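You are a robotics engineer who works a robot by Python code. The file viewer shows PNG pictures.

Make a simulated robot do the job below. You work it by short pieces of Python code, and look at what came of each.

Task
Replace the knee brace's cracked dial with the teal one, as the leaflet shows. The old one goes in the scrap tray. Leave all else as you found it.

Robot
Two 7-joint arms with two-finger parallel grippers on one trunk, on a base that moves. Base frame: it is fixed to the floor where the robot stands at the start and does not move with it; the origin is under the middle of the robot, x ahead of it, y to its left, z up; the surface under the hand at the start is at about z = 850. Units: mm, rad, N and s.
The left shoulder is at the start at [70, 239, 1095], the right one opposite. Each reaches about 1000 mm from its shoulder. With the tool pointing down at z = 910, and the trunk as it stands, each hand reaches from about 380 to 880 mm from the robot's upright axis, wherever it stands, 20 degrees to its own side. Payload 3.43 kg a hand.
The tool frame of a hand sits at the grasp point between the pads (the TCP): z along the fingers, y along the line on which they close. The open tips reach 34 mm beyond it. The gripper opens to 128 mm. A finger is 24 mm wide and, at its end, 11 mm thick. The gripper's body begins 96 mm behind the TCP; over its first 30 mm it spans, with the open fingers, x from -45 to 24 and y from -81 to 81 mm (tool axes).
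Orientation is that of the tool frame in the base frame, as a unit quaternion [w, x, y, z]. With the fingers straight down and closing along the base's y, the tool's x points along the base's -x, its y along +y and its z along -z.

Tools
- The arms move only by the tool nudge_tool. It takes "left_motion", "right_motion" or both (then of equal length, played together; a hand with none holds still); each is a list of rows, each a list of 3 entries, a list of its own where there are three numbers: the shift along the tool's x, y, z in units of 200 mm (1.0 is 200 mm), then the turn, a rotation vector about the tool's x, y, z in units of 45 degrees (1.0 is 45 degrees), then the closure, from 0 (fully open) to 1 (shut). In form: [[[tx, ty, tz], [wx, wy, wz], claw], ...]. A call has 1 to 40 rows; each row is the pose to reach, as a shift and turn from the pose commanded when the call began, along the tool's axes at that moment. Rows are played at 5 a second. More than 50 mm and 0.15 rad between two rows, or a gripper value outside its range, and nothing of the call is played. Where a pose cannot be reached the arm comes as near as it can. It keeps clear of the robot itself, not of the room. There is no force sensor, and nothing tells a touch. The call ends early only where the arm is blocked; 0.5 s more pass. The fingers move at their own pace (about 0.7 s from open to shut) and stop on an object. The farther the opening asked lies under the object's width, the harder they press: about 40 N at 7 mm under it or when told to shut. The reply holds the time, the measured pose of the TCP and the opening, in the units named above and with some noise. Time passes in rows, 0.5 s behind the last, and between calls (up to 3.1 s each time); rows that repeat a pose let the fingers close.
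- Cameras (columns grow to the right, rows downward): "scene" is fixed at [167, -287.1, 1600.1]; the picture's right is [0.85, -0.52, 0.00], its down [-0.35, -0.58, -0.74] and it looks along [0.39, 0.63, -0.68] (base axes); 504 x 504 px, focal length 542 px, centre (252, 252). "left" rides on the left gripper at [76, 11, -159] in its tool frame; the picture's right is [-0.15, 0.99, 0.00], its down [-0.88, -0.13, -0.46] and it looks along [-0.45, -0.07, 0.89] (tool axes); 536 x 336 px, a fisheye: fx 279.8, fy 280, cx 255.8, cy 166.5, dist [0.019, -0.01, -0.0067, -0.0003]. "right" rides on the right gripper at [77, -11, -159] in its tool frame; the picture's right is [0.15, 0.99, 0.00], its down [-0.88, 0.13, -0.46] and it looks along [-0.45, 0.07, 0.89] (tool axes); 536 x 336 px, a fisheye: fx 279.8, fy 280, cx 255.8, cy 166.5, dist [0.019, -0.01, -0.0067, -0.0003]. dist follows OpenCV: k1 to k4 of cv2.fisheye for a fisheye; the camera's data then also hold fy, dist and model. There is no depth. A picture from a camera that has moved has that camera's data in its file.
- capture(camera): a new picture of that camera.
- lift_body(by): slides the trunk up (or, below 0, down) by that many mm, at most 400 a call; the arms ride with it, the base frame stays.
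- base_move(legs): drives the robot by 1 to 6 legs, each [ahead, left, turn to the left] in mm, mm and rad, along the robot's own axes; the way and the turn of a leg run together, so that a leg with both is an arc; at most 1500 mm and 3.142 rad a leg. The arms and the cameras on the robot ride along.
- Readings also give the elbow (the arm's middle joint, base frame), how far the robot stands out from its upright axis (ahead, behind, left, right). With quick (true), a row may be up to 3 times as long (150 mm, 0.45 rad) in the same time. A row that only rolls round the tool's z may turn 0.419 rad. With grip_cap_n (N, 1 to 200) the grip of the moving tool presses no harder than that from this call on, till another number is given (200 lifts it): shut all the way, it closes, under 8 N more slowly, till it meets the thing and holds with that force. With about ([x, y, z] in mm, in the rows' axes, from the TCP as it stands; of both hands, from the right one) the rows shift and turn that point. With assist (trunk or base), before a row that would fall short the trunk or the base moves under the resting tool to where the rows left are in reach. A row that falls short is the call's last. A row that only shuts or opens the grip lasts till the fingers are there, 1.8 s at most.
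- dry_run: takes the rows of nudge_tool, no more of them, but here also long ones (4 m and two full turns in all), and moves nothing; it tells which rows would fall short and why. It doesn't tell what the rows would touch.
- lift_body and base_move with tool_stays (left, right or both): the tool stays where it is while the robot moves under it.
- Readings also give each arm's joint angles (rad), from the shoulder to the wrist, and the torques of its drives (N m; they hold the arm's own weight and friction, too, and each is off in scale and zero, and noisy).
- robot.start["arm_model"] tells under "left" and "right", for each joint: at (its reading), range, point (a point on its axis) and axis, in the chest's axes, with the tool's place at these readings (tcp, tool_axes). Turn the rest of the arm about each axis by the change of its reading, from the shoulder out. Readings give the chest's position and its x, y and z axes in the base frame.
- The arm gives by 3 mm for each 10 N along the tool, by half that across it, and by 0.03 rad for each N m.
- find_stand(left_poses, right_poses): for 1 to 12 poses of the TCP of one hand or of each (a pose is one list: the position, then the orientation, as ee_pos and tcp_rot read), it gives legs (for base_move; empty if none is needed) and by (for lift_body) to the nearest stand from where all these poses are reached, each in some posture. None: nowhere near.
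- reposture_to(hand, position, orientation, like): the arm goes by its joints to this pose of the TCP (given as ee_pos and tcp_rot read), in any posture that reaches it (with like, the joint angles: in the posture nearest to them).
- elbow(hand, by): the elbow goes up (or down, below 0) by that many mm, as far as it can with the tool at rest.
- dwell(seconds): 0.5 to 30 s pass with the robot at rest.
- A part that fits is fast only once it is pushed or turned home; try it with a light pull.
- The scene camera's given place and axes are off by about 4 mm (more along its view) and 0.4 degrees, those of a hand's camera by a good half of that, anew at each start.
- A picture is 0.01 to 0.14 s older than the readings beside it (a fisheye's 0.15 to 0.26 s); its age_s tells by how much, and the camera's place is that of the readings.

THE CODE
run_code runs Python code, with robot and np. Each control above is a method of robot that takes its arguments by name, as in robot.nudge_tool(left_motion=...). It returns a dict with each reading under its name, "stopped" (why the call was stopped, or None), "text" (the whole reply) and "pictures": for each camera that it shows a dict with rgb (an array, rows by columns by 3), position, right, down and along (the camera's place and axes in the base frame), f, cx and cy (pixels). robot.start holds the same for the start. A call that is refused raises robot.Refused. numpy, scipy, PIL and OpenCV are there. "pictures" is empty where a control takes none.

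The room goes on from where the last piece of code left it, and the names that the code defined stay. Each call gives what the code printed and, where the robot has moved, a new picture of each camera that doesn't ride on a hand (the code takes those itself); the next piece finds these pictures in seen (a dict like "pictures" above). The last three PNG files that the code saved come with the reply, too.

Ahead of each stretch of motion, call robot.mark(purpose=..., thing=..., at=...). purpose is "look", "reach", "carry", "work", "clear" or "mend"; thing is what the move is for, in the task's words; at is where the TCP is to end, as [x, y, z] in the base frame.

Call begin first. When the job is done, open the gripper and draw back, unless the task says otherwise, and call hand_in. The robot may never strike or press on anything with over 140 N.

Request:
begin()

```text
The code runs in /workdir/runs/start0.
time_s: 0.0
left_ee_pos: [477.6, 576.7, 1124.2]
left_tcp_rot: [0.001, 0.001, 1.0, 0.0]
left_width: 127.9
left_joint angles: [-0.169, 2.108, 0.314, 1.58, 2.101, -1.665, 0.168]
left_joint torques: [12.39, 21.47, 8.7, -3.8, 0.37, 0.02, 0.37]
left_elbow: [139.8, 599.7, 1317.6]
right_ee_pos: [595.3, 43.5, 1046.5]
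right_tcp_rot: [-0.001, 0.0, 1.0, -0.001]
right_width: 127.9
right_joint angles: [1.703, 0.117, -1.229, 1.438, -1.484, 1.939, -1.782]
right_joint torques: [29.28, 0.4, 8.57, -0.02, -0.03, -0.1, -0.04]
right_elbow: [494.4, -257.0, 1160.8]
trunk travel left (down, up): [-575.0, 365.0]
robot x, y, heading: [-2.1, 1.9, -0.001]
stands out: [643.0, 299.0, 682.0, 333.0]
chest position: [4.0, 3.3, 1094.6]
chest axes: [[1.0, 0.0, -0.0037], [0.0, 1.0, -0.0021], [0.0037, 0.0021, 1.0]]
at 0 s; pictures: scene
```

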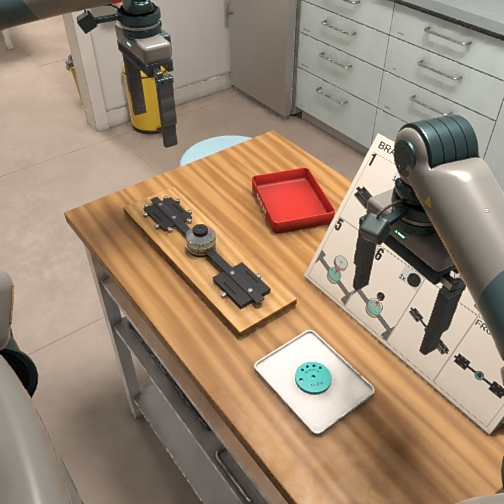

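```python
from PIL import Image
import cv2, json
print(robot.start.keys())
def cap(c,name=None,scale=2):
    r=robot.capture(camera=c)
    p=r['pictures'][c]
    im=Image.fromarray(p['rgb'])
    im=im.resize((im.width*scale,im.height*scale),Image.LANCZOS)
    im.save(name or c+'.png')
    return p
S0=cap('scene'); L0=cap('left'); R0=cap('right')
for p in (S0,L0,R0):
    print({k:v for k,v in p.items() if k!='rgb'})
print(robot.start['arm_model'])
```

```text
dict_keys(['stopped', 'text', 'time_s', 'left_ee_pos', 'left_tcp_rot', 'left_width', 'left_joint angles', 'left_joint torques', 'left_elbow', 'right_ee_pos', 'right_tcp_rot', 'right_width', 'right_joint angles', 'right_joint torques', 'right_elbow', 'trunk travel left (down, up)', 'robot x, y, heading', 'stands out', 'chest position', 'chest axes', 'pictures', 'arm_model'])
{'position': array([ 167. , -287.1, 1600.1]), 'right': array([ 0.8517, -0.524 ,  0.    ]), 'down': array([-0.3544, -0.576 , -0.7366]), 'along': array([ 0.386 ,  0.6274, -0.6763]), 'f': 541.5, 'cx': 252.0, 'cy': 252.0, 'age_s': 0.034}
{'position': array([ 400.4,  587.2, 1284. ]), 'right': array([1.455e-01, 9.893e-01, 1.000e-04]), 'down': array([ 0.8807, -0.1296,  0.4555]), 'along': array([ 0.4506, -0.0662, -0.8903]), 'f': 279.8, 'cx': 255.8, 'cy': 166.5, 'fy': 280.0, 'dist': array([ 0.019 , -0.01  , -0.0067, -0.0003]), 'model': 'fisheye', 'age_s': 0.219}
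{'position': array([ 520.5,   32.2, 1207.2]), 'right': array([-1.464e-01,  9.893e-01, -7.000e-04]), 'down': array([0.881 , 0.1307, 0.4548]), 'along': array([ 0.45  ,  0.066 , -0.8906]), 'f': 279.8, 'cx': 255.8, 'cy': 166.5, 'fy': 280.0, 'dist': array([ 0.019 , -0.01  , -0.0067, -0.0003]), 'model': 'fisheye', 'age_s': 0.215}
{'left': {'at': [-0.16965, 2.10801, 0.31451, 1.57987, 2.1012, -1.66522, 0.16825], 'range': [[-1.15192, 2.96706], [-0.40143, 2.56563], [-2.56563, 2.56563], [0.03491, 2.51327], [-2.86234, 2.86234], [-2.00713, 2.00713], [-3.00197, 3.00197]], 'point': [[66.0, 161.0, 0.9], [66.0, 237.1, 1.1], [76.8, 347.4, 66.2], [134.2, 599.6, 221.5], [242.9, 609.6, 248.8], [467.5, 571.5, 271.8], [467.8, 571.7, 216.8]], 'axis': [[0.0, -1.0, -0.0021], [0.9863, 0.0004, -0.1651], [-0.0845, -0.8581, -0.5065], [0.1702, 0.4884, -0.8559], [-0.981, 0.1664, -0.1001], [-0.1667, -0.986, -0.0047], [-0.0065, -0.0037, 1.0]], 'slides': [False, False, False, False, False, False, False], 'tcp': [469.0, 572.4, 35.8], 'tool_axes': [[-1.0, -0.0008, -0.0065], [-0.0008, 1.0, 0.0037], [0.0065, 0.0037, -1.0]]}, 'right': {'at': [1.70309, 0.11746, -1.22924, 1.43815, -1.48318, 1.93836, -1.78216], 'range': [[-1.15192, 2.96706], [-0.40143, 2.56563], [-2.56563, 2.56563], [0.03491, 2.51327], [-2.86234, 2.86234], [-2.00713, 2.00713], [-3.00197, 3.00197]], 'point': [[66.0, -165.6, 0.3], [66.0, -241.7, 0.1], [192.4, -256.8, 17.4], [489.6, -261.5, 69.1], [542.0, -171.2, 111.0], [586.3, 37.4, 194.2], [586.7, 37.5, 139.2]], 'axis': [[0.0, -1.0, -0.0021], [0.1356, 0.0021, -0.9908], [0.9839, -0.1175, 0.1344], [-0.1666, -0.3345, 0.9275], [0.1936, 0.9113, 0.3635], [-0.9777, 0.2099, -0.0056], [0.0064, 0.0032, -1.0]], 'slides': [False, False, False, False, False, False, False], 'tcp': [587.8, 38.1, -41.8], 'tool_axes':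 [[-1.0, 0.0002, -0.0064], [0.0002, 1.0, 0.0032], [0.0064, 0.0032, -1.0]]}}
at 0 s; pictures: scene.png, left.png, right.png
```

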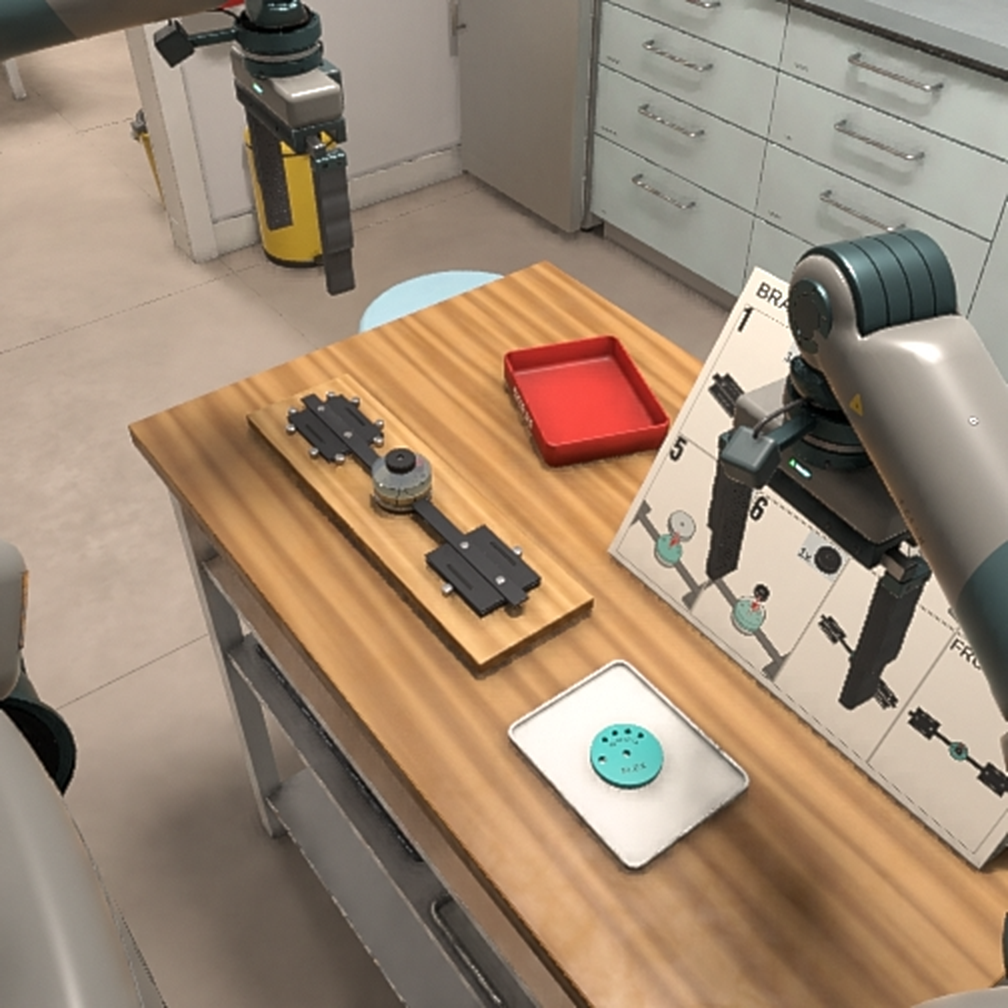

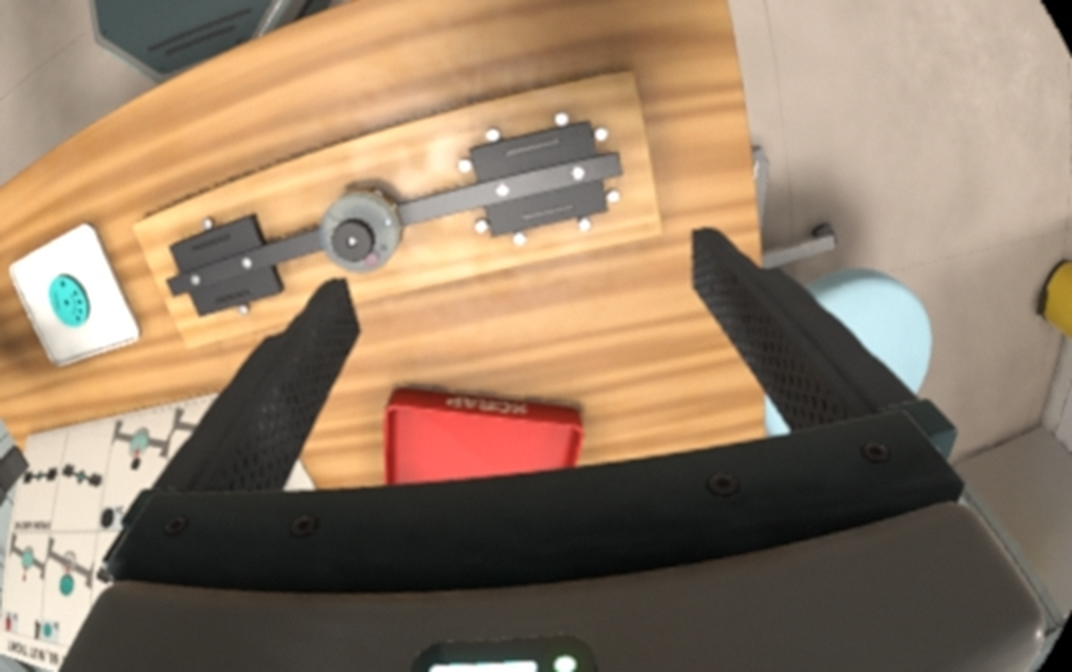

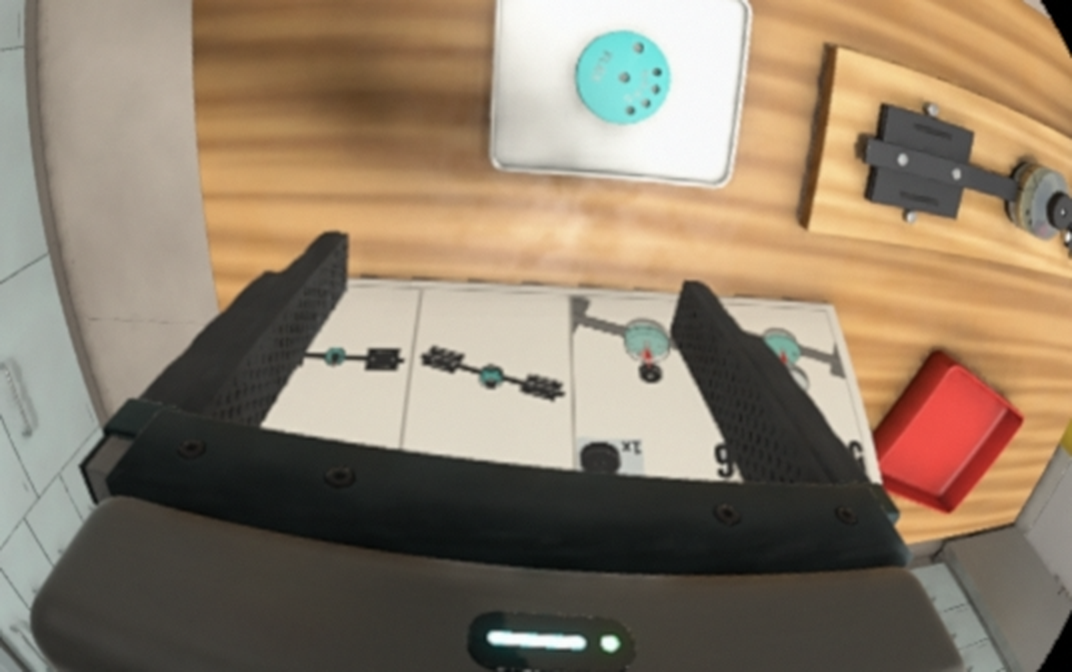

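```python
from scipy.spatial.transform import Rotation as Rot
def ray(p,u,v):
    x=(u-p['cx'])/p['f']; y=(v-p['cy'])/p.get('fy',p['f'])
    if p.get('model')=='fisheye':
        td=np.hypot(x,y); th=td; k=p['dist']
        for _ in range(20):
            th=th-(th*(1+k[0]*th**2+k[1]*th**4+k[2]*th**6+k[3]*th**8)-td)/(1+3*k[0]*th**2+5*k[1]*th**4+7*k[2]*th**6+9*k[3]*th**8)
        s=np.sin(th)/td if td>1e-9 else 1
        d=p['right']*x*s+p['down']*y*s+p['along']*np.cos(th)
    else:
        d=p['right']*x+p['down']*y+p['along']
    return d/np.linalg.norm(d)
def onz(p,u,v,z):
    d=ray(p,u,v); t=(z-p['position'][2])/d[2]; return p['position']+t*d
def proj(p,X):
    X=np.asarray(X,float); d=X-p['position']
    x=d@p['right']; y=d@p['down']; z=d@p['along']
    if p.get('model')=='fisheye':
        r=np.hypot(x,y); th=np.arctan2(r,z); k=p['dist']
        td=th*(1+k[0]*th**2+k[1]*th**4+k[2]*th**6+k[3]*th**8)
        s=td/np.maximum(r,1e-9)
        return np.stack([p['cx']+p['f']*x*s,p['cy']+p['fy']*y*s],-1)
    return np.stack([p['cx']+p['f']*x/z,p['cy']+p['f']*y/z],-1)
def tri(obs):
    A=np.zeros((3,3)); b=np.zeros(3)
    for p,u,v in obs:
        d=ray(p,u,v); M=np.eye(3)-np.outer(d,d); A+=M; b+=M@p['position']
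    X=np.linalg.solve(A,b)
    return X,[np.round(proj(p,X)-[u,v],1) for p,u,v in obs]
np.set_printoptions(precision=2,suppress=True,linewidth=150)
print('nut',tri([(S0,401/2,458/2),(L0,352/2,240/2),(R0,1063/2,210/2)]))
print('dial',tri([(S0,626/2,752/2),(L0,67/2,301/2),(R0,624/2,77/2)]))
print('rivet',tri([(S0,499/2,580/2),(L0,195/2,279/2),(R0,903/2,159/2)]))
print('rivet',tri([(S0,464/2,545/2),(L0,247/2,263/2),(R0,956/2,173/2)]))
print('rivet',tri([(S0,348/2,434/2),(L0,502/2,190/2)]))
print('leaf bl',tri([(S0,610/2,553/2),(R0,833/2,305/2)]))
for n,(u,v) in dict(tabl=(130,427),tabl2=(545,262),leafbl=(610,553),leafbr=(980,866),tray1=(509,733),tray2=(618,660),tray3=(750,782),tray4=(635,868)).items():
    print(n,onz(S0,u/2,v/2,850))
def crop(p,box,scale,name):
    im=Image.fromarray(p['rgb']).crop(box); im=im.resize((im.width*scale,im.height*scale),Image.BICUBIC); im.save(name)
crop(S0,(150,190,260,300),9,'a.png')
crop(L0,(135,70,235,160),10,'b.png')
crop(R0,(270,0,350,80),10,'c.png')
```

```text
nut (array([500.62, 457.97, 917.47]), [array([-2.9,  0.2]), array([-0.8,  2.4]), array([-1.1,  0.9])])
dial (array([514.83,  98.17, 857.62]), [array([-2.8,  0.4]), array([0.2, 1.7]), array([-1.6,  0.1])])
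rivet (array([515.79, 295.9 , 882.78]), [array([-2.1, -0.1]), array([-0.1,  1.7]), array([-1.4, -0.1])])
rivet (array([511.08, 351.59, 882.66]), [array([-2.1,  0. ]), array([-0.3,  1.5]), array([-1.2,  0.5])])
rivet (array([492.92, 566.26, 874.98]), [array([-1.7,  0.7]), array([-0.1,  2.6])])
leaf bl (array([630.42, 278.38, 876.64]), [array([-0.9, -1.8]), array([-2.3, -0.8])])
tabl [307.75 733.96 850.  ]
tabl2 [896.18 792.19 850.  ]
leafbl [646.18 294.32 850.  ]
leafbr [ 688.91 -120.77  850.  ]
tray1 [450.97 166.52 850.  ]
tray2 [574.07 181.97 850.  ]
tray3 [590.41  25.39 850.  ]
tray4 [467.33  13.65 850.  ]
at 0 s; pictures: a.png, b.png, c.png
```

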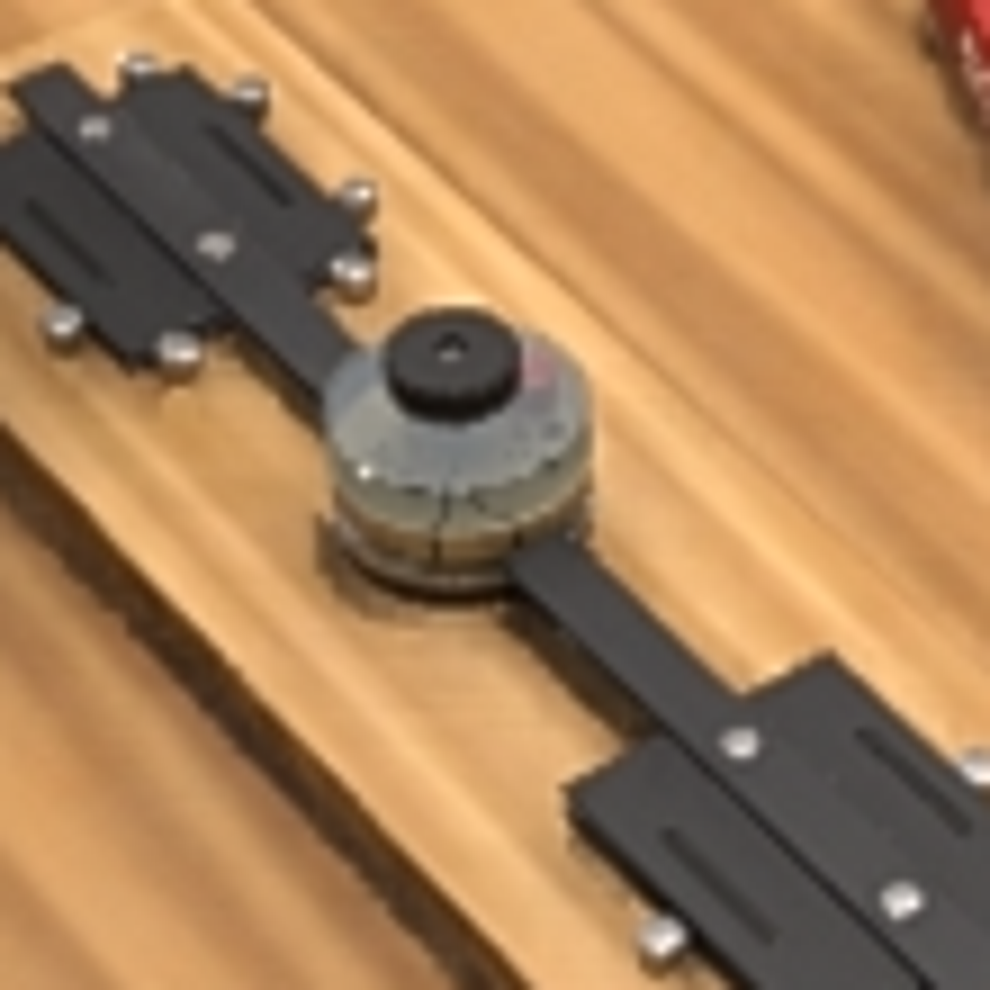

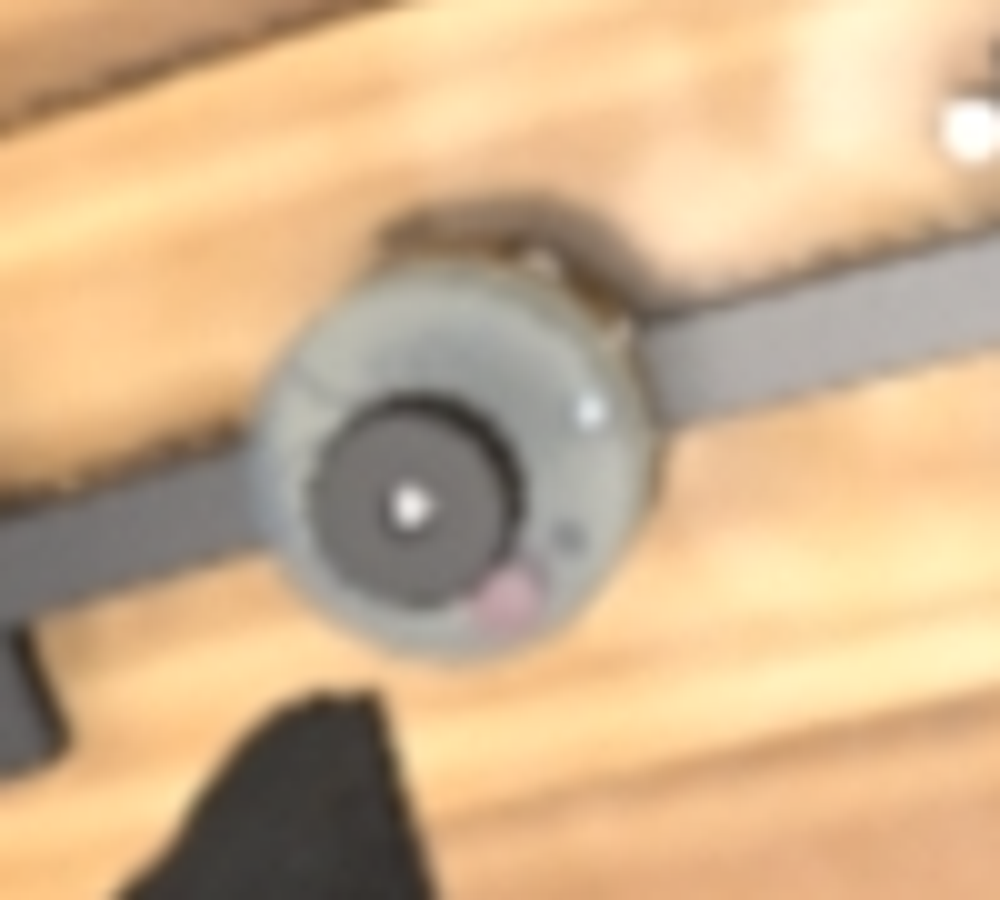

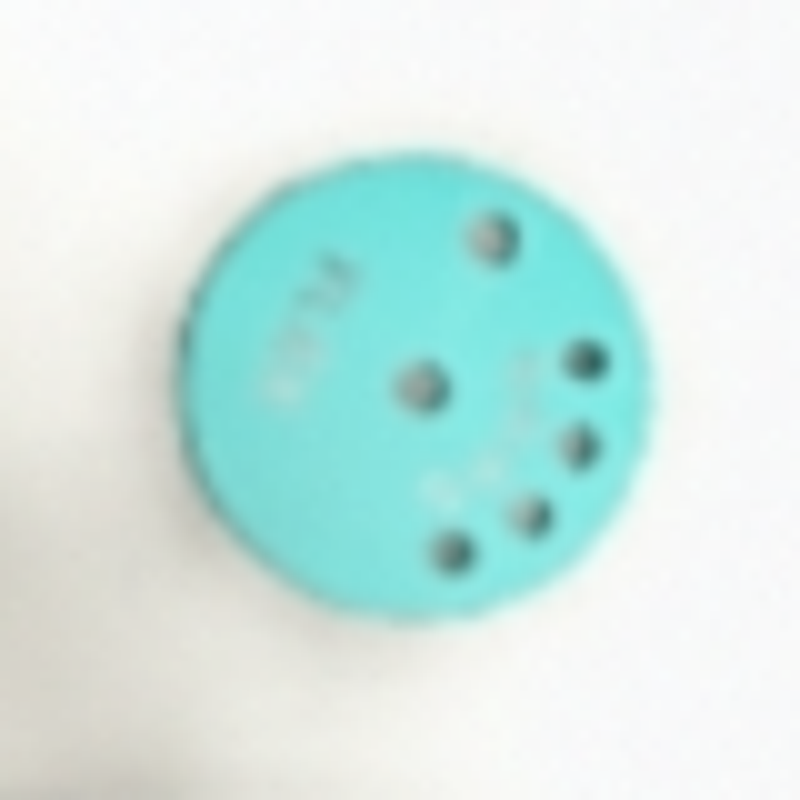

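```python
P=[]
for o in [[(S0,758/2,508/2),(R0,724/2,460/2)],[(S0,828/2,558/2),(R0,600/2,458/2),(L0,113/2,517/2)],[(S0,750/2,615/2),(R0,647/2,338/2),(L0,140/2,442/2)],[(S0,958/2,750/2),(R0,335/2,355/2),(L0,40/2,476/2)],[(S0,761/2,593/2),(R0,650/2,372/2),(L0,136/2,464/2)]]:
    X,e=tri(o); print(X,e); P.append(X)
crop(L0,(0,190,130,336),7,'a.png')
crop(S0,(290,120,504,450),4,'b.png')
```

```text
[713.21 186.84 961.92] [array([-2.,  0.]), array([-2.2,  1.8])]
[724.77 112.82 954.84] [array([-2.7,  1.4]), array([-1.8,  1.8]), array([0.2, 1.1])]
[676.5  141.75 886.25] [array([-3.6,  0.6]), array([-2.8,  1.9]), array([0.1, 1. ])]
[707.77 -57.82 905.23] [array([-2.9,  0.8]), array([-2.2,  1.4]), array([0.4, 0.6])]
[688.29 142.91 908.11] [array([-2.4,  0.1]), array([-2.3,  1.1]), array([0.1, 0.6])]
at 0 s; pictures: a.png, b.png
```

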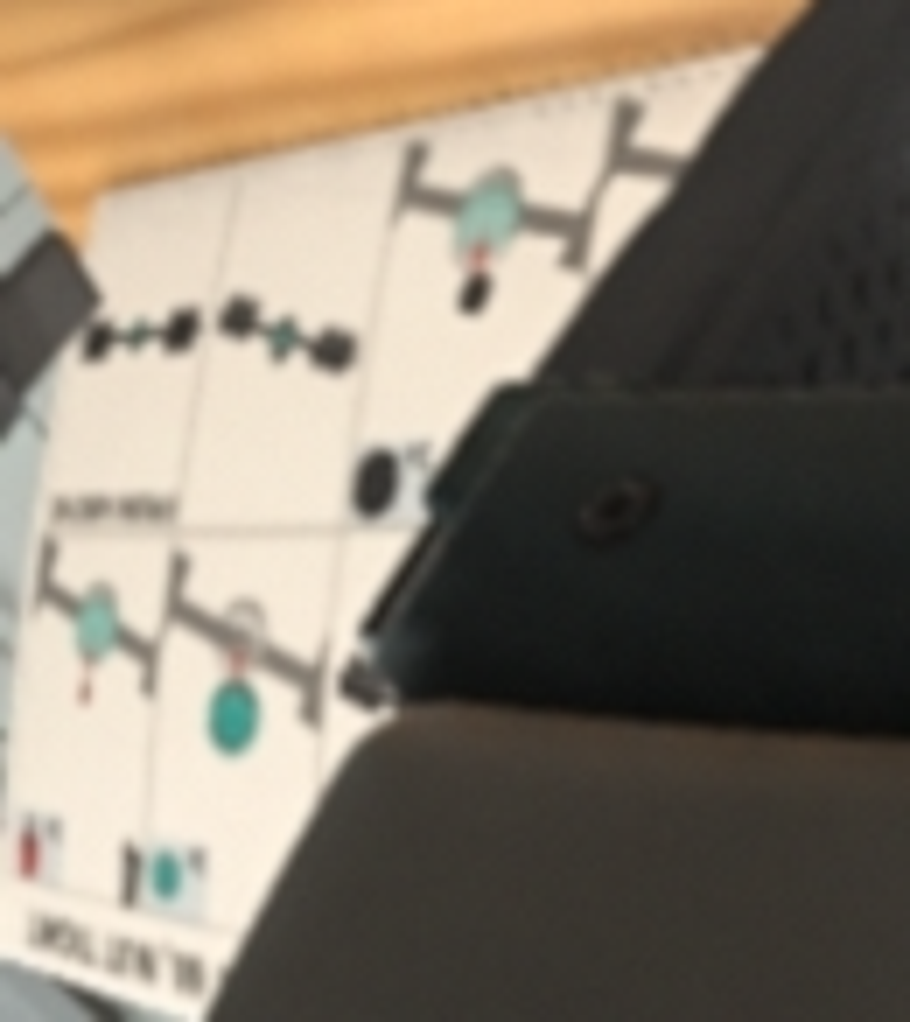

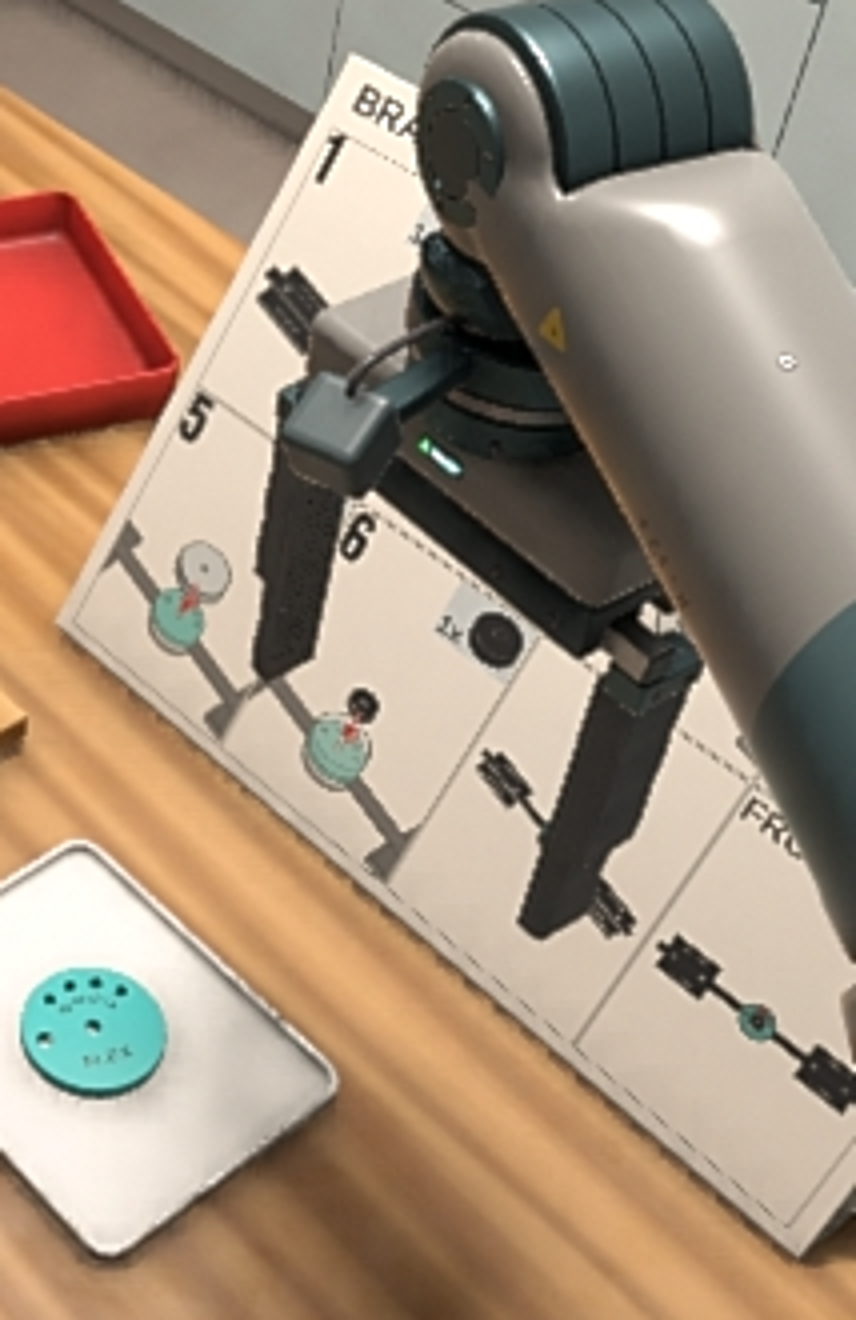

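```python
P=np.array(P); c=P.mean(0); n=np.linalg.svd(P-c)[2][2]; n*=np.sign(n[2]); print(c,n)
def onplane(p,u,v,c,n):
    d=ray(p,u,v); t=((c-p['position'])@n)/(d@n); return p['position']+t*d
LC=[onplane(S0,755/2,268/2,c,n),onplane(S0,610/2,553/2,c,n),onplane(S0,980/2,866/2,c,n)]
LC.append(LC[0]+LC[2]-LC[1]); LC=np.array(LC); print(LC)
leafc,leafn=c,n
def q2R(q): return Rot.from_quat([q[1],q[2],q[3],q[0]]).as_matrix()
def R2q(R):
    q=Rot.from_matrix(R).as_quat(); return [float(q[3]),float(q[0]),float(q[1]),float(q[2])]
RD=np.diag([-1.,1,-1])
def Rz(a): return Rot.from_euler('z',a,degrees=True).as_matrix()
def Ry(a): return Rot.from_euler('y',a,degrees=True).as_matrix()
def Rx(a): return Rot.from_euler('x',a,degrees=True).as_matrix()
st=robot.start
CAM={}
for h,p in (('left',L0),('right',R0)):
    R=q2R(st[h+'_tcp_rot']); t=np.array(st[h+'_ee_pos'])
    CAM[h]=dict(position=R.T@(p['position']-t),right=R.T@p['right'],down=R.T@p['down'],along=R.T@p['along'])
print(CAM)
def simcam(h,t,R):
    p=dict(L0 if h=='left' else R0)
    for k in ('right','down','along'): p[k]=R@CAM[h][k]
    p['position']=np.array(t)+R@CAM[h]['position']; return p
for t,R in [([560,100,1030],Rz(6)@Ry(-50)@RD),([590,70,1110],Rz(6)@Ry(-45)@RD),([600,70,1120],Rz(6)@Ry(-55)@RD)]:
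    p=simcam('right',t,R); print(p['position'],proj(p,LC))
```

```text
[702.11 105.3  923.27] [-0.85 -0.09  0.52]
[[ 793.88  312.12 1110.66]
 [ 641.43  288.56  857.43]
 [ 685.49 -121.86  854.92]
 [ 837.94  -98.31 1108.14]]
{'left': {'position': array([  76.9 ,   10.35, -159.95]), 'right': array([-0.14,  0.99,  0.  ]), 'down': array([-0.88, -0.13, -0.45]), 'along': array([-0.45, -0.07,  0.89])}, 'right': {'position': array([  75.12,  -11.62, -160.53]), 'right': array([ 0.15,  0.99, -0.  ]), 'down': array([-0.88,  0.13, -0.46]), 'along': array([-0.45,  0.07,  0.89])}}
[ 390.89   70.54 1075.64] [[349.66 260.33]
 [396.74  70.2 ]
 [ 90.34  28.98]
 [ 95.47 226.38]]
[ 425.5    41.03 1170.39] [[378.41 224.58]
 [410.61  34.32]
 [128.27 -11.21]
 [112.39 190.57]]
[ 427.59   40.19 1150.54] [[383.69 193.36]
 [427.16   1.68]
 [125.69 -49.35]
 [116.5  157.27]]
at 0 s; pictures: none, as the robot has not moved
```

```python
from scipy.spatial.transform import Slerp
r=robot.capture(camera='scene'); print([k for k in r.keys()])
def readings(n=8):
    rs=[robot.capture(camera='scene') for _ in range(n)]
    return rs
rs=readings(5)
for r in rs: print(r.get('right_ee_pos'),r.get('right_tcp_rot'),r.get('time_s'))
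CMD={h:[np.array(st[h+'_ee_pos'],float),q2R(st[h+'_tcp_rot']),0.0] for h in ('left','right')}
def seg(a,b,n,ease=True):
    out=[]
    dR=Rot.from_matrix(a[1].T@b[1]).as_rotvec()
    for i in range(1,n+1):
        s=i/n
        if ease: s=0.5*s+0.5*(0.5-0.5*np.cos(np.pi*s))
        out.append([a[0]+(np.asarray(b[0],float)-a[0])*s,a[1]@Rot.from_rotvec(dR*s).as_matrix(),a[2]+(b[2]-a[2])*s])
    return out
def nseg(a,b,v=35,w=0.11):
    d=np.linalg.norm(np.asarray(b[0],float)-a[0]); an=np.linalg.norm(Rot.from_matrix(a[1].T@b[1]).as_rotvec())
    return max(1,int(np.ceil(max(d/v,an/w))))
def path(h,wps,v=35,w=0.11,ease=True):
    cur=CMD[h]; out=[]
    for wp in wps:
        b=[np.asarray(wp[0],float),wp[1],wp[2]]
        n=wp[3] if len(wp)>3 else nseg(cur,b,v,w)
        out+=seg(cur,b,n,ease); cur=b
    return out
def rows(h,poses):
    t0,R0_,_=CMD[h]; out=[]; prev=np.zeros(3)
    for t,R,c in poses:
        rv=Rot.from_matrix(R0_.T@R).as_rotvec()
        a=np.linalg.norm(rv)
        if a>1e-6:
            alt=rv*(a-2*np.pi)/a
            if np.linalg.norm(alt-prev)<np.linalg.norm(rv-prev): rv=alt
        prev=rv
        out.append([[float(x) for x in R0_.T@(t-t0)/200],[float(x) for x in rv/(np.pi/4)],float(np.clip(c,0,1))])
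    return out
LAST={}
def show(r):
    print('t',r['time_s'],'stopped',r['stopped'])
    for h in ('left','right'):
        t=np.array(r[h+'_ee_pos']); R=q2R(r[h+'_tcp_rot'])
        print(h,t,'err',t-CMD[h][0],'rot err deg',np.degrees(Rot.from_matrix(R@CMD[h][1].T).as_rotvec()),'w',r[h+'_width'],'q',r[h+'_joint angles'],'tq',r[h+'_joint torques'])
def play(left=None,right=None,**kw):
    global LAST
    if left is not None and right is not None:
        n=max(len(left),len(right)); left=left+[left[-1]]*(n-len(left)); right=right+[right[-1]]*(n-len(right))
    a={}
    if left is not None: a['left_motion']=rows('left',left)
    if right is not None: a['right_motion']=rows('right',right)
    r=robot.nudge_tool(**a,**kw)
    if left is not None: CMD['left']=list(left[-1])
    if right is not None: CMD['right']=list(right[-1])
    LAST=r; show(r)
    if r['stopped']: print(r['text'])
    return r
def dry(left=None,right=None):
    a={}
    if left is not None: a['left_motion']=rows('left',left)
    if right is not None: a['right_motion']=rows('right',right)
    r=robot.dry_run(**a); print(r['text']); return r
Rl=Rz(10)@Ry(-62)@RD
pl=path('right',[([660,60,1090],Rl,0.0)])
print(len(pl)); dry(right=pl)
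p=simcam('right',[660,60,1090],Rl); print(p['position'],proj(p,LC))
```

```text
['stopped', 'text', 'taken', 'pictures']
None None None
None None None
None None None
None None None
None None None
10
every row is in reach
[ 487.7    17.82 1099.03] [[399.97 198.19]
 [469.93  -7.22]
 [106.39 -94.49]
 [ 97.41 158.05]]
at 0 s; pictures: scene
```

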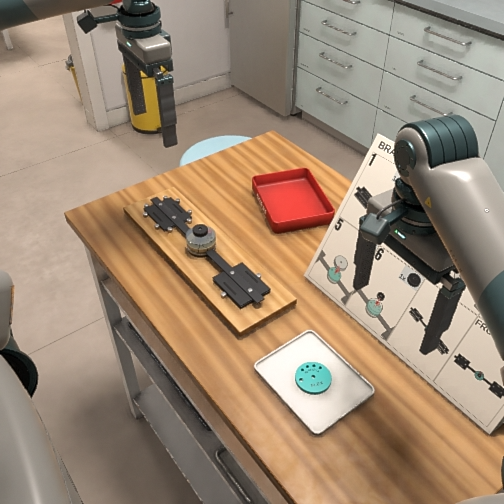

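```python
Rl=Rz(8)@Ry(-66)@RD
T=[640,60,1095]
pl=path('right',[(T,Rl,0.0)])
robot.mark(purpose='look',thing='leaflet',at=T)
r=play(right=pl)
print(r['pictures'].keys())
R1=cap('right'); S1=cap('scene')
im=Image.fromarray(R1['rgb']).rotate(180).resize((536*3,336*3),Image.BICUBIC); im.save('right.png')
```

```text
t 2.9 stopped None
left [ 477.7  577.  1124.1] err [ 0.1  0.3 -0.1] rot err deg [ 0.    0.11 -0.  ] w 127.9 q [-0.173, 2.107, 0.314, 1.58, 2.101, -1.663, 0.168] tq [13.19, 22.47, 8.0, -4.23, 0.28, 0.14, 0.34]
right [ 638.9   58.8 1098.1] err [-1.1 -1.2  3.1] rot err deg [ 0.2  -0.09 -0.08] w 127.9 q [1.871, 0.236, -1.6, 2.075, -2.442, 1.63, -1.426] tq [24.74, 0.15, 8.69, -1.42, -0.96, 0.24, 0.01]
dict_keys([])
at 3 s; pictures: scene, scene.png, right.png
```

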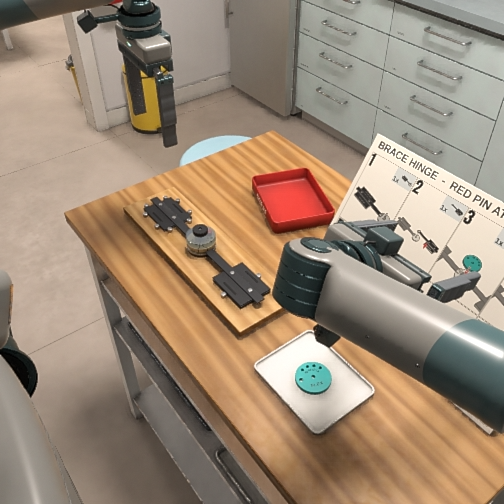

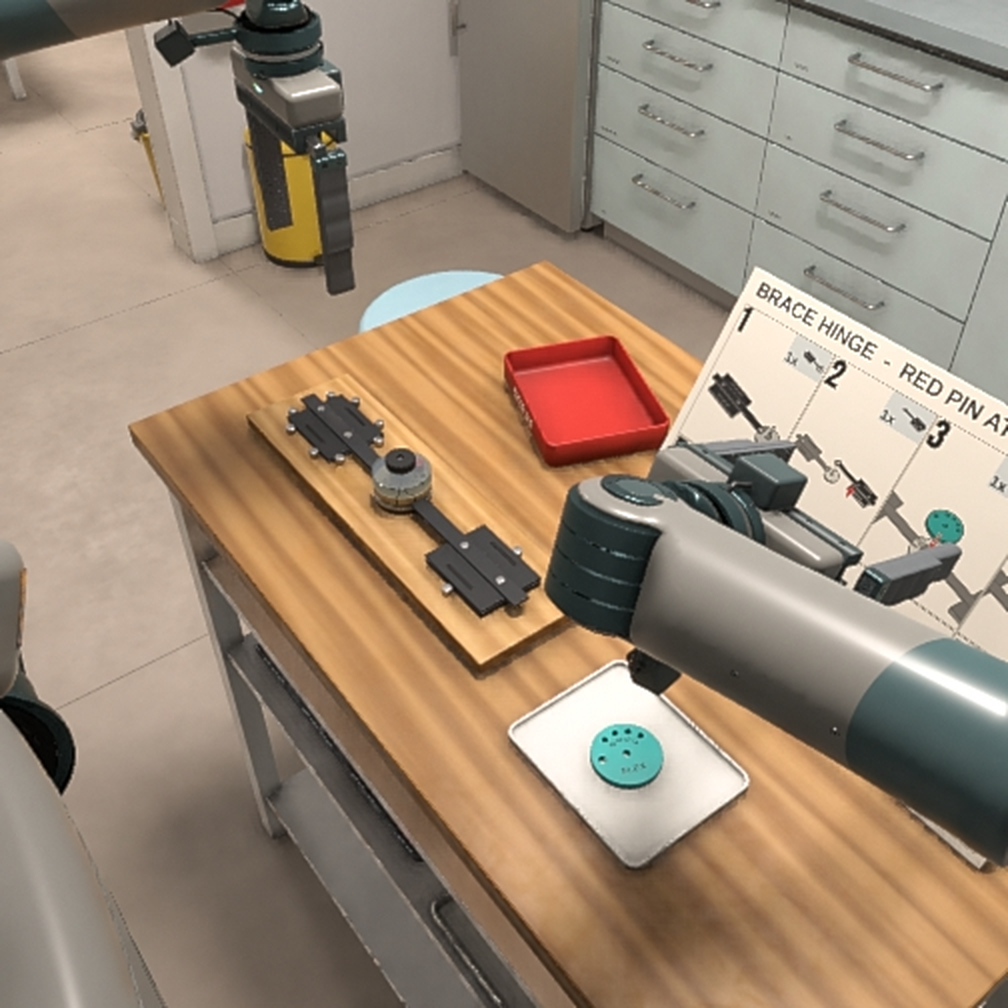

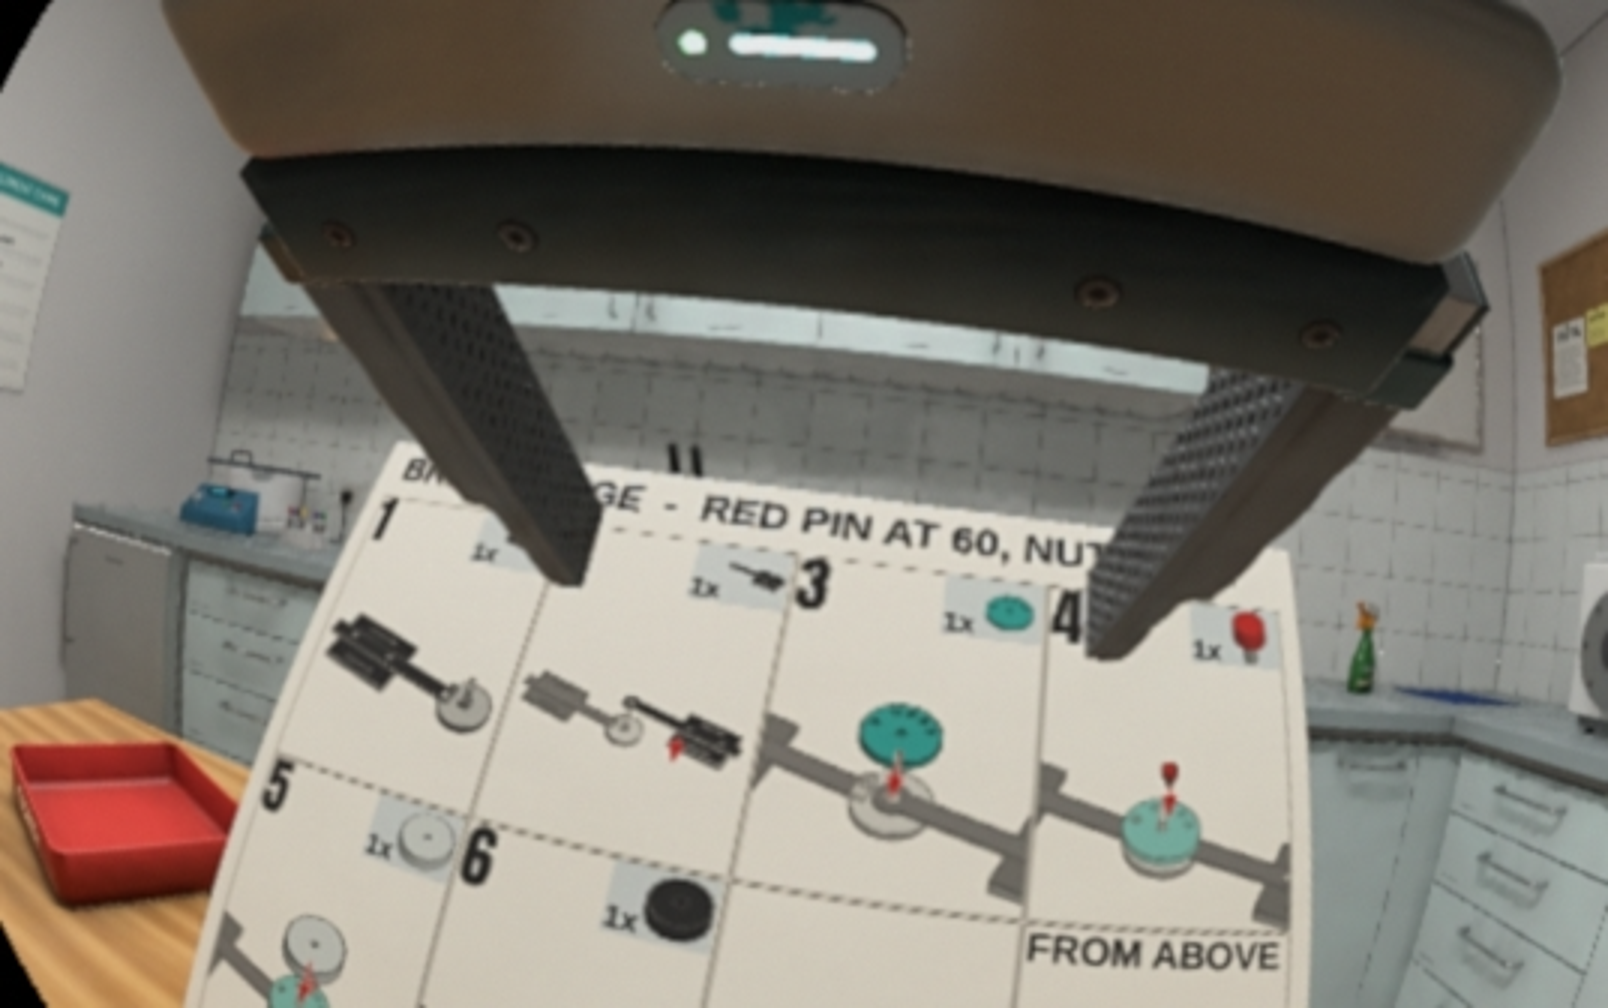

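```python
def capn(c,n=8):
    ps=[robot.capture(camera=c)['pictures'][c] for _ in range(n)]
    p=dict(ps[-1]); p['rgb']=np.clip(np.mean([q['rgb'].astype(float) for q in ps],0)+.5,0,255).astype(np.uint8)
    p['f32']=np.mean([q['rgb'].astype(np.float32) for q in ps],0)
    for k in ('position','right','down','along'): p[k]=np.mean([q[k] for q in ps],0)
    print(c,'pos sd',np.std([q['position'] for q in ps],0),'img sd',np.std([q['rgb'].astype(float) for q in ps],0).mean())
    return p
R1=capn('right'); S1=capn('scene'); L1=capn('left')
def rect(p,o,ex,ey,w,h,s):
    xs=(np.arange(int(w*s))+.5)/s-w/2; ys=(np.arange(int(h*s))+.5)/s-h/2
    X=np.asarray(o,float)+xs[None,:,None]*np.asarray(ex,float)+ys[:,None,None]*np.asarray(ey,float)
    uv=proj(p,X).astype(np.float32)
    return cv2.remap(p['rgb'],uv[...,0]-.5,uv[...,1]-.5,cv2.INTER_CUBIC)
ex=LC[2]-LC[1]; ex/=np.linalg.norm(ex); ey=LC[1]-LC[0]; ey/=np.linalg.norm(ey)
o=LC.mean(0)
Image.fromarray(rect(R1,o+ex*105-ey*55,ex,ey,230,150,6)).save('a.png')
Image.fromarray(rect(R1,o-ex*105-ey*55,ex,ey,230,150,6)).save('b.png')
Image.fromarray(rect(S1,onz(S1,313,376,860),[0,-1,0],[-1,0,0],80,80,12)).save('c.png')
```

```text
right pos sd [0. 0. 0.] img sd 5.697442187614088
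scene pos sd [0. 0. 0.] img sd 0.7043733712331436
left pos sd [0. 0. 0.] img sd 2.714927483159363
at 3 s; pictures: a.png, b.png, c.png
```

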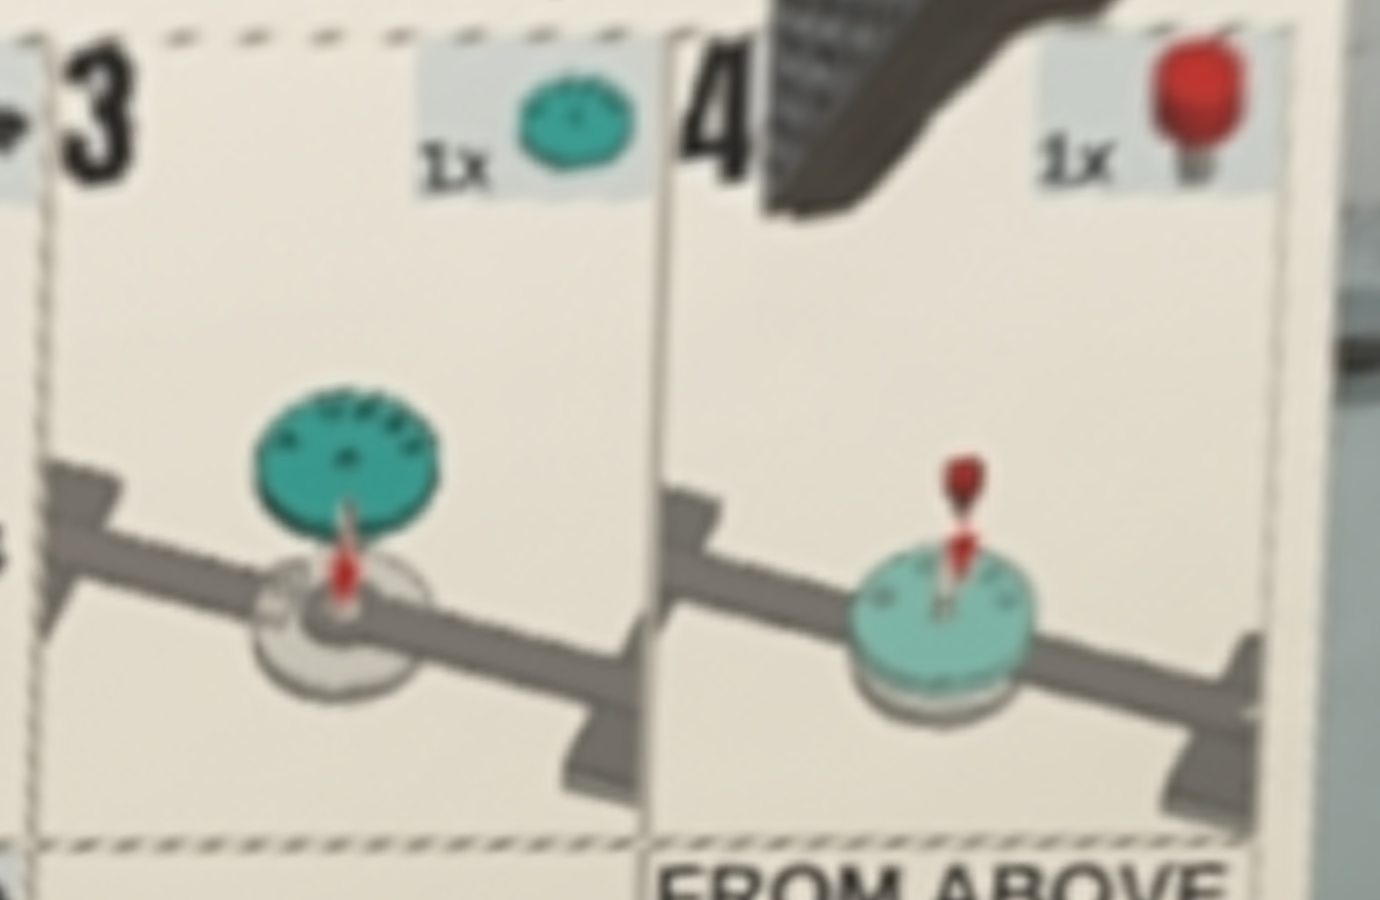

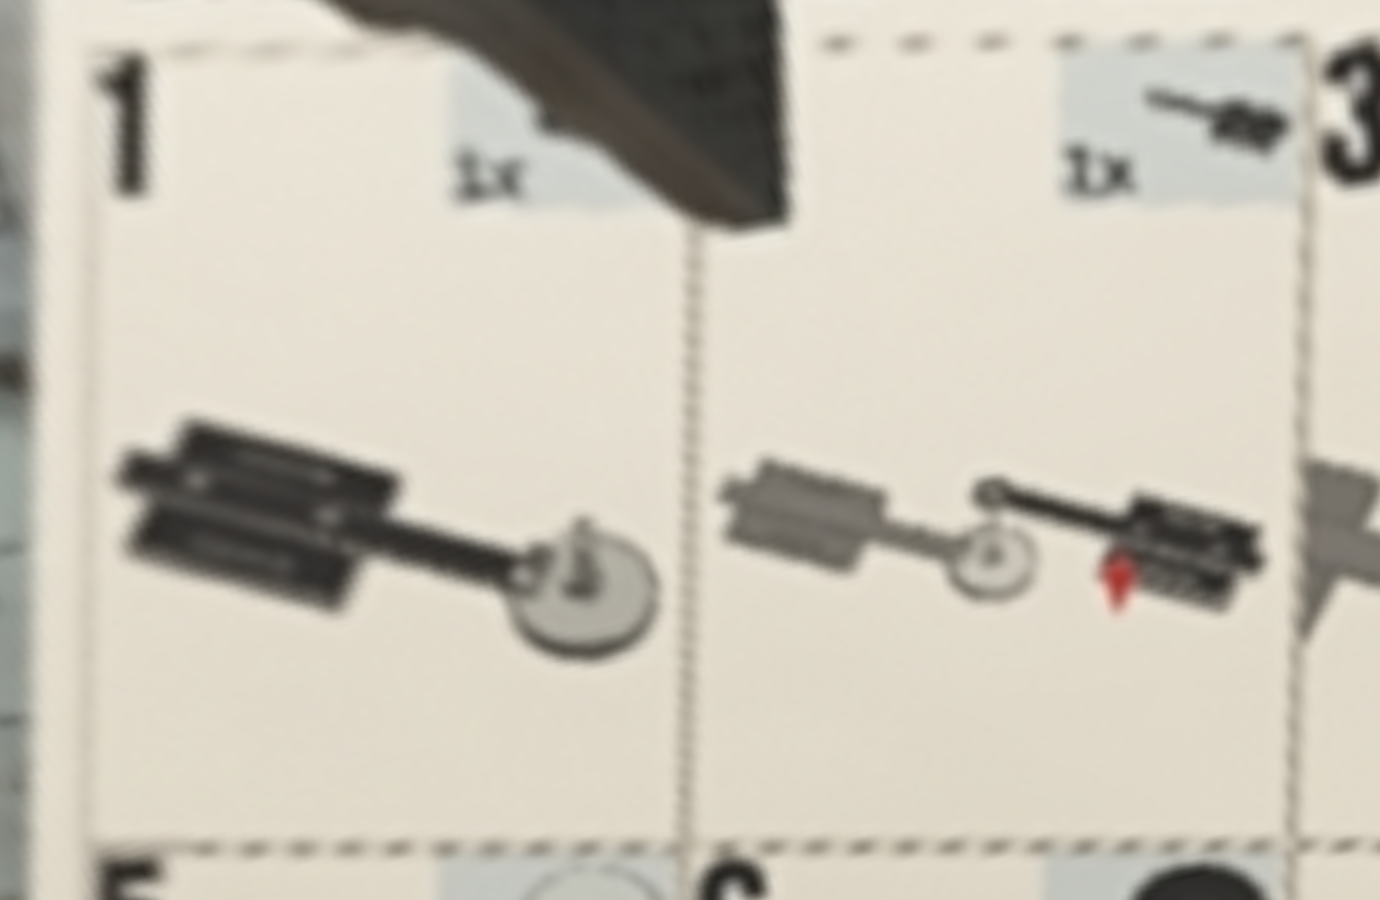

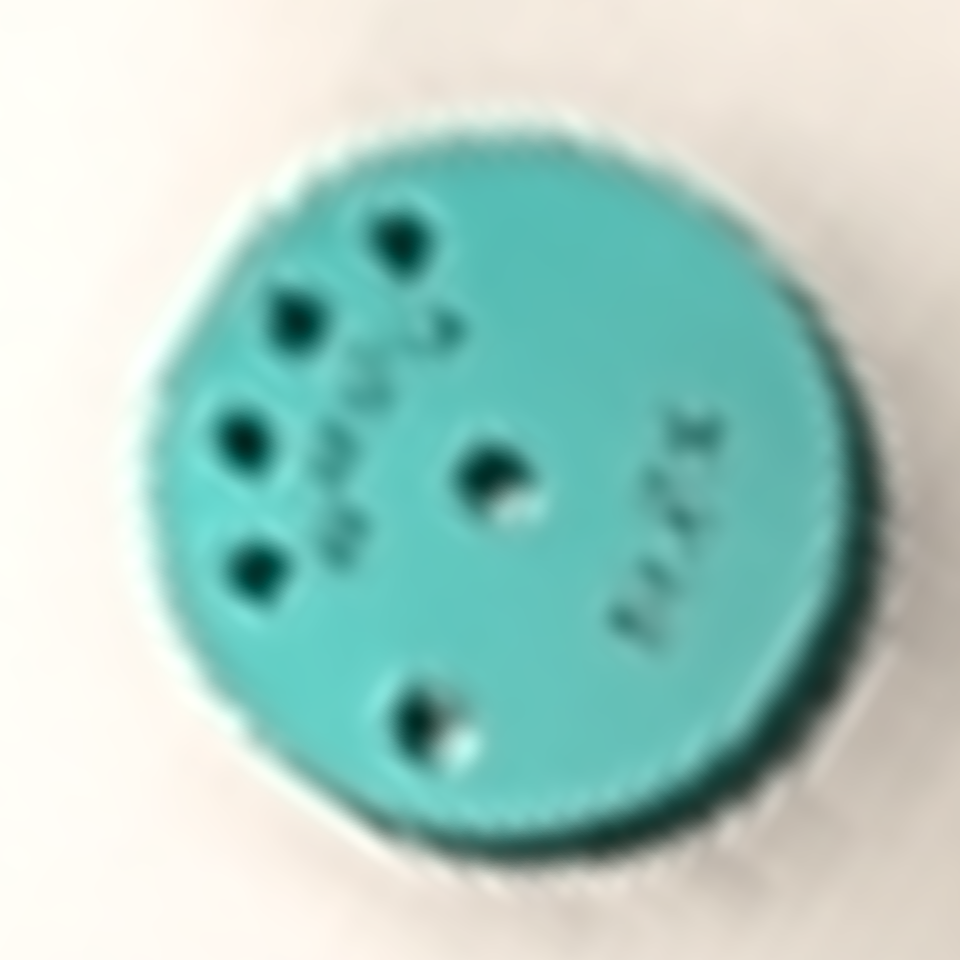

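```python
print(R1['position'],simcam('right',CMD['right'][0],CMD['right'][1])['position'])
for z in (150,250,350):
    print(z,[onz(L0,u/2,v/2,z) for u,v in [(160,80),(97,40),(250,35),(300,10)]])
print('table front',[onz(S1,u/2,v/2,850) for u,v in [(130,427),(350,715),(575,1000)]])
print('scrap rim',tri([(S1,505/2,353/2),(L0,581/2,425/2)]),tri([(S1,548/2,447/2),(L0,388/2,405/2)]))
print([onz(S1,u/2,v/2,880) for u,v in [(505,353),(612,337),(668,424),(548,447)]])
print('board',[tri(o) for o in ([(S0,482/2,665/2),(L0,135/2,224/2),(R0,835/2,45/2)],[(S0,593/2,601/2),(L0,187/2,347/2),(R0,807/2,229/2)],[(S0,247/2,415/2),(L0,632/2,72/2)],[(S0,346/2,376/2),(L0,660/2,232/2)])])
Image.fromarray(L1['rgb']).resize((536*3,336*3),Image.BICUBIC).save('a.png')
def Q(R): return R2q(R)
print(robot.find_stand(right_poses=[[525,455,930]+Q(Rz(90)@RD),[525,455,1050]+Q(Rz(90)@RD)],left_poses=[[500,458,930]+Q(RD),[515,98,890]+Q(RD),[740,540,920]+Q(RD)])['text'])
```

```text
[ 467.7   22.4 1091.3] [ 466.14   23.83 1091.67]
150 [array([ 241.03, -173.88,  150.  ]), array([  82.12, -335.2 ,  150.  ]), array([215.28,  70.63, 150.  ]), array([195.61, 189.82, 150.  ])]
250 [array([ 255.09, -106.77,  250.  ]), array([ 110.18, -253.86,  250.  ]), array([231.6 , 116.18, 250.  ]), array([213.67, 224.86, 250.  ])]
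350 [array([269.14, -39.65, 350.  ]), array([ 138.25, -172.52,  350.  ]), array([247.93, 161.74, 350.  ]), array([231.72, 259.9 , 350.  ])]
table front [array([307.75, 733.96, 850.  ]), array([346.19, 252.45, 850.  ]), array([373.85, -43.46, 850.  ])]
scrap rim (array([714.82, 605.7 , 873.86]), [array([-1. ,  1.1]), array([0.2, 1.9])]) (array([664.83, 436.  , 874.98]), [array([-0.5,  0.5]), array([0.1, 0.8])])
[array([714.61, 600.76, 880.  ]), array([839.58, 562.57, 880.  ]), array([793.61, 396.77, 880.  ]), array([663.14, 431.75, 880.  ])]
board [(array([458.2 , 233.37, 862.67]), [array([-3.3,  0.5]), array([-0.4,  1.9]), array([-1.3,  1.3])]), (array([584.76, 244.42, 864.24]), [array([-2.3, -0.6]), array([-0. ,  1.1]), array([-2.3,  0.1])]), (array([418.41, 673.54, 860.92]), [array([-2.1,  0.3]), array([-0.5,  2.9])]), (array([547.11, 687.57, 855.58]), [array([-1.2,  0.6]), array([-0.1,  2. ])])]
legs: [[0.0, 375.0, 0.0], [0.0, 0.0, -0.262]]
by: 100.0
at 3 s; pictures: scene, a.png
```

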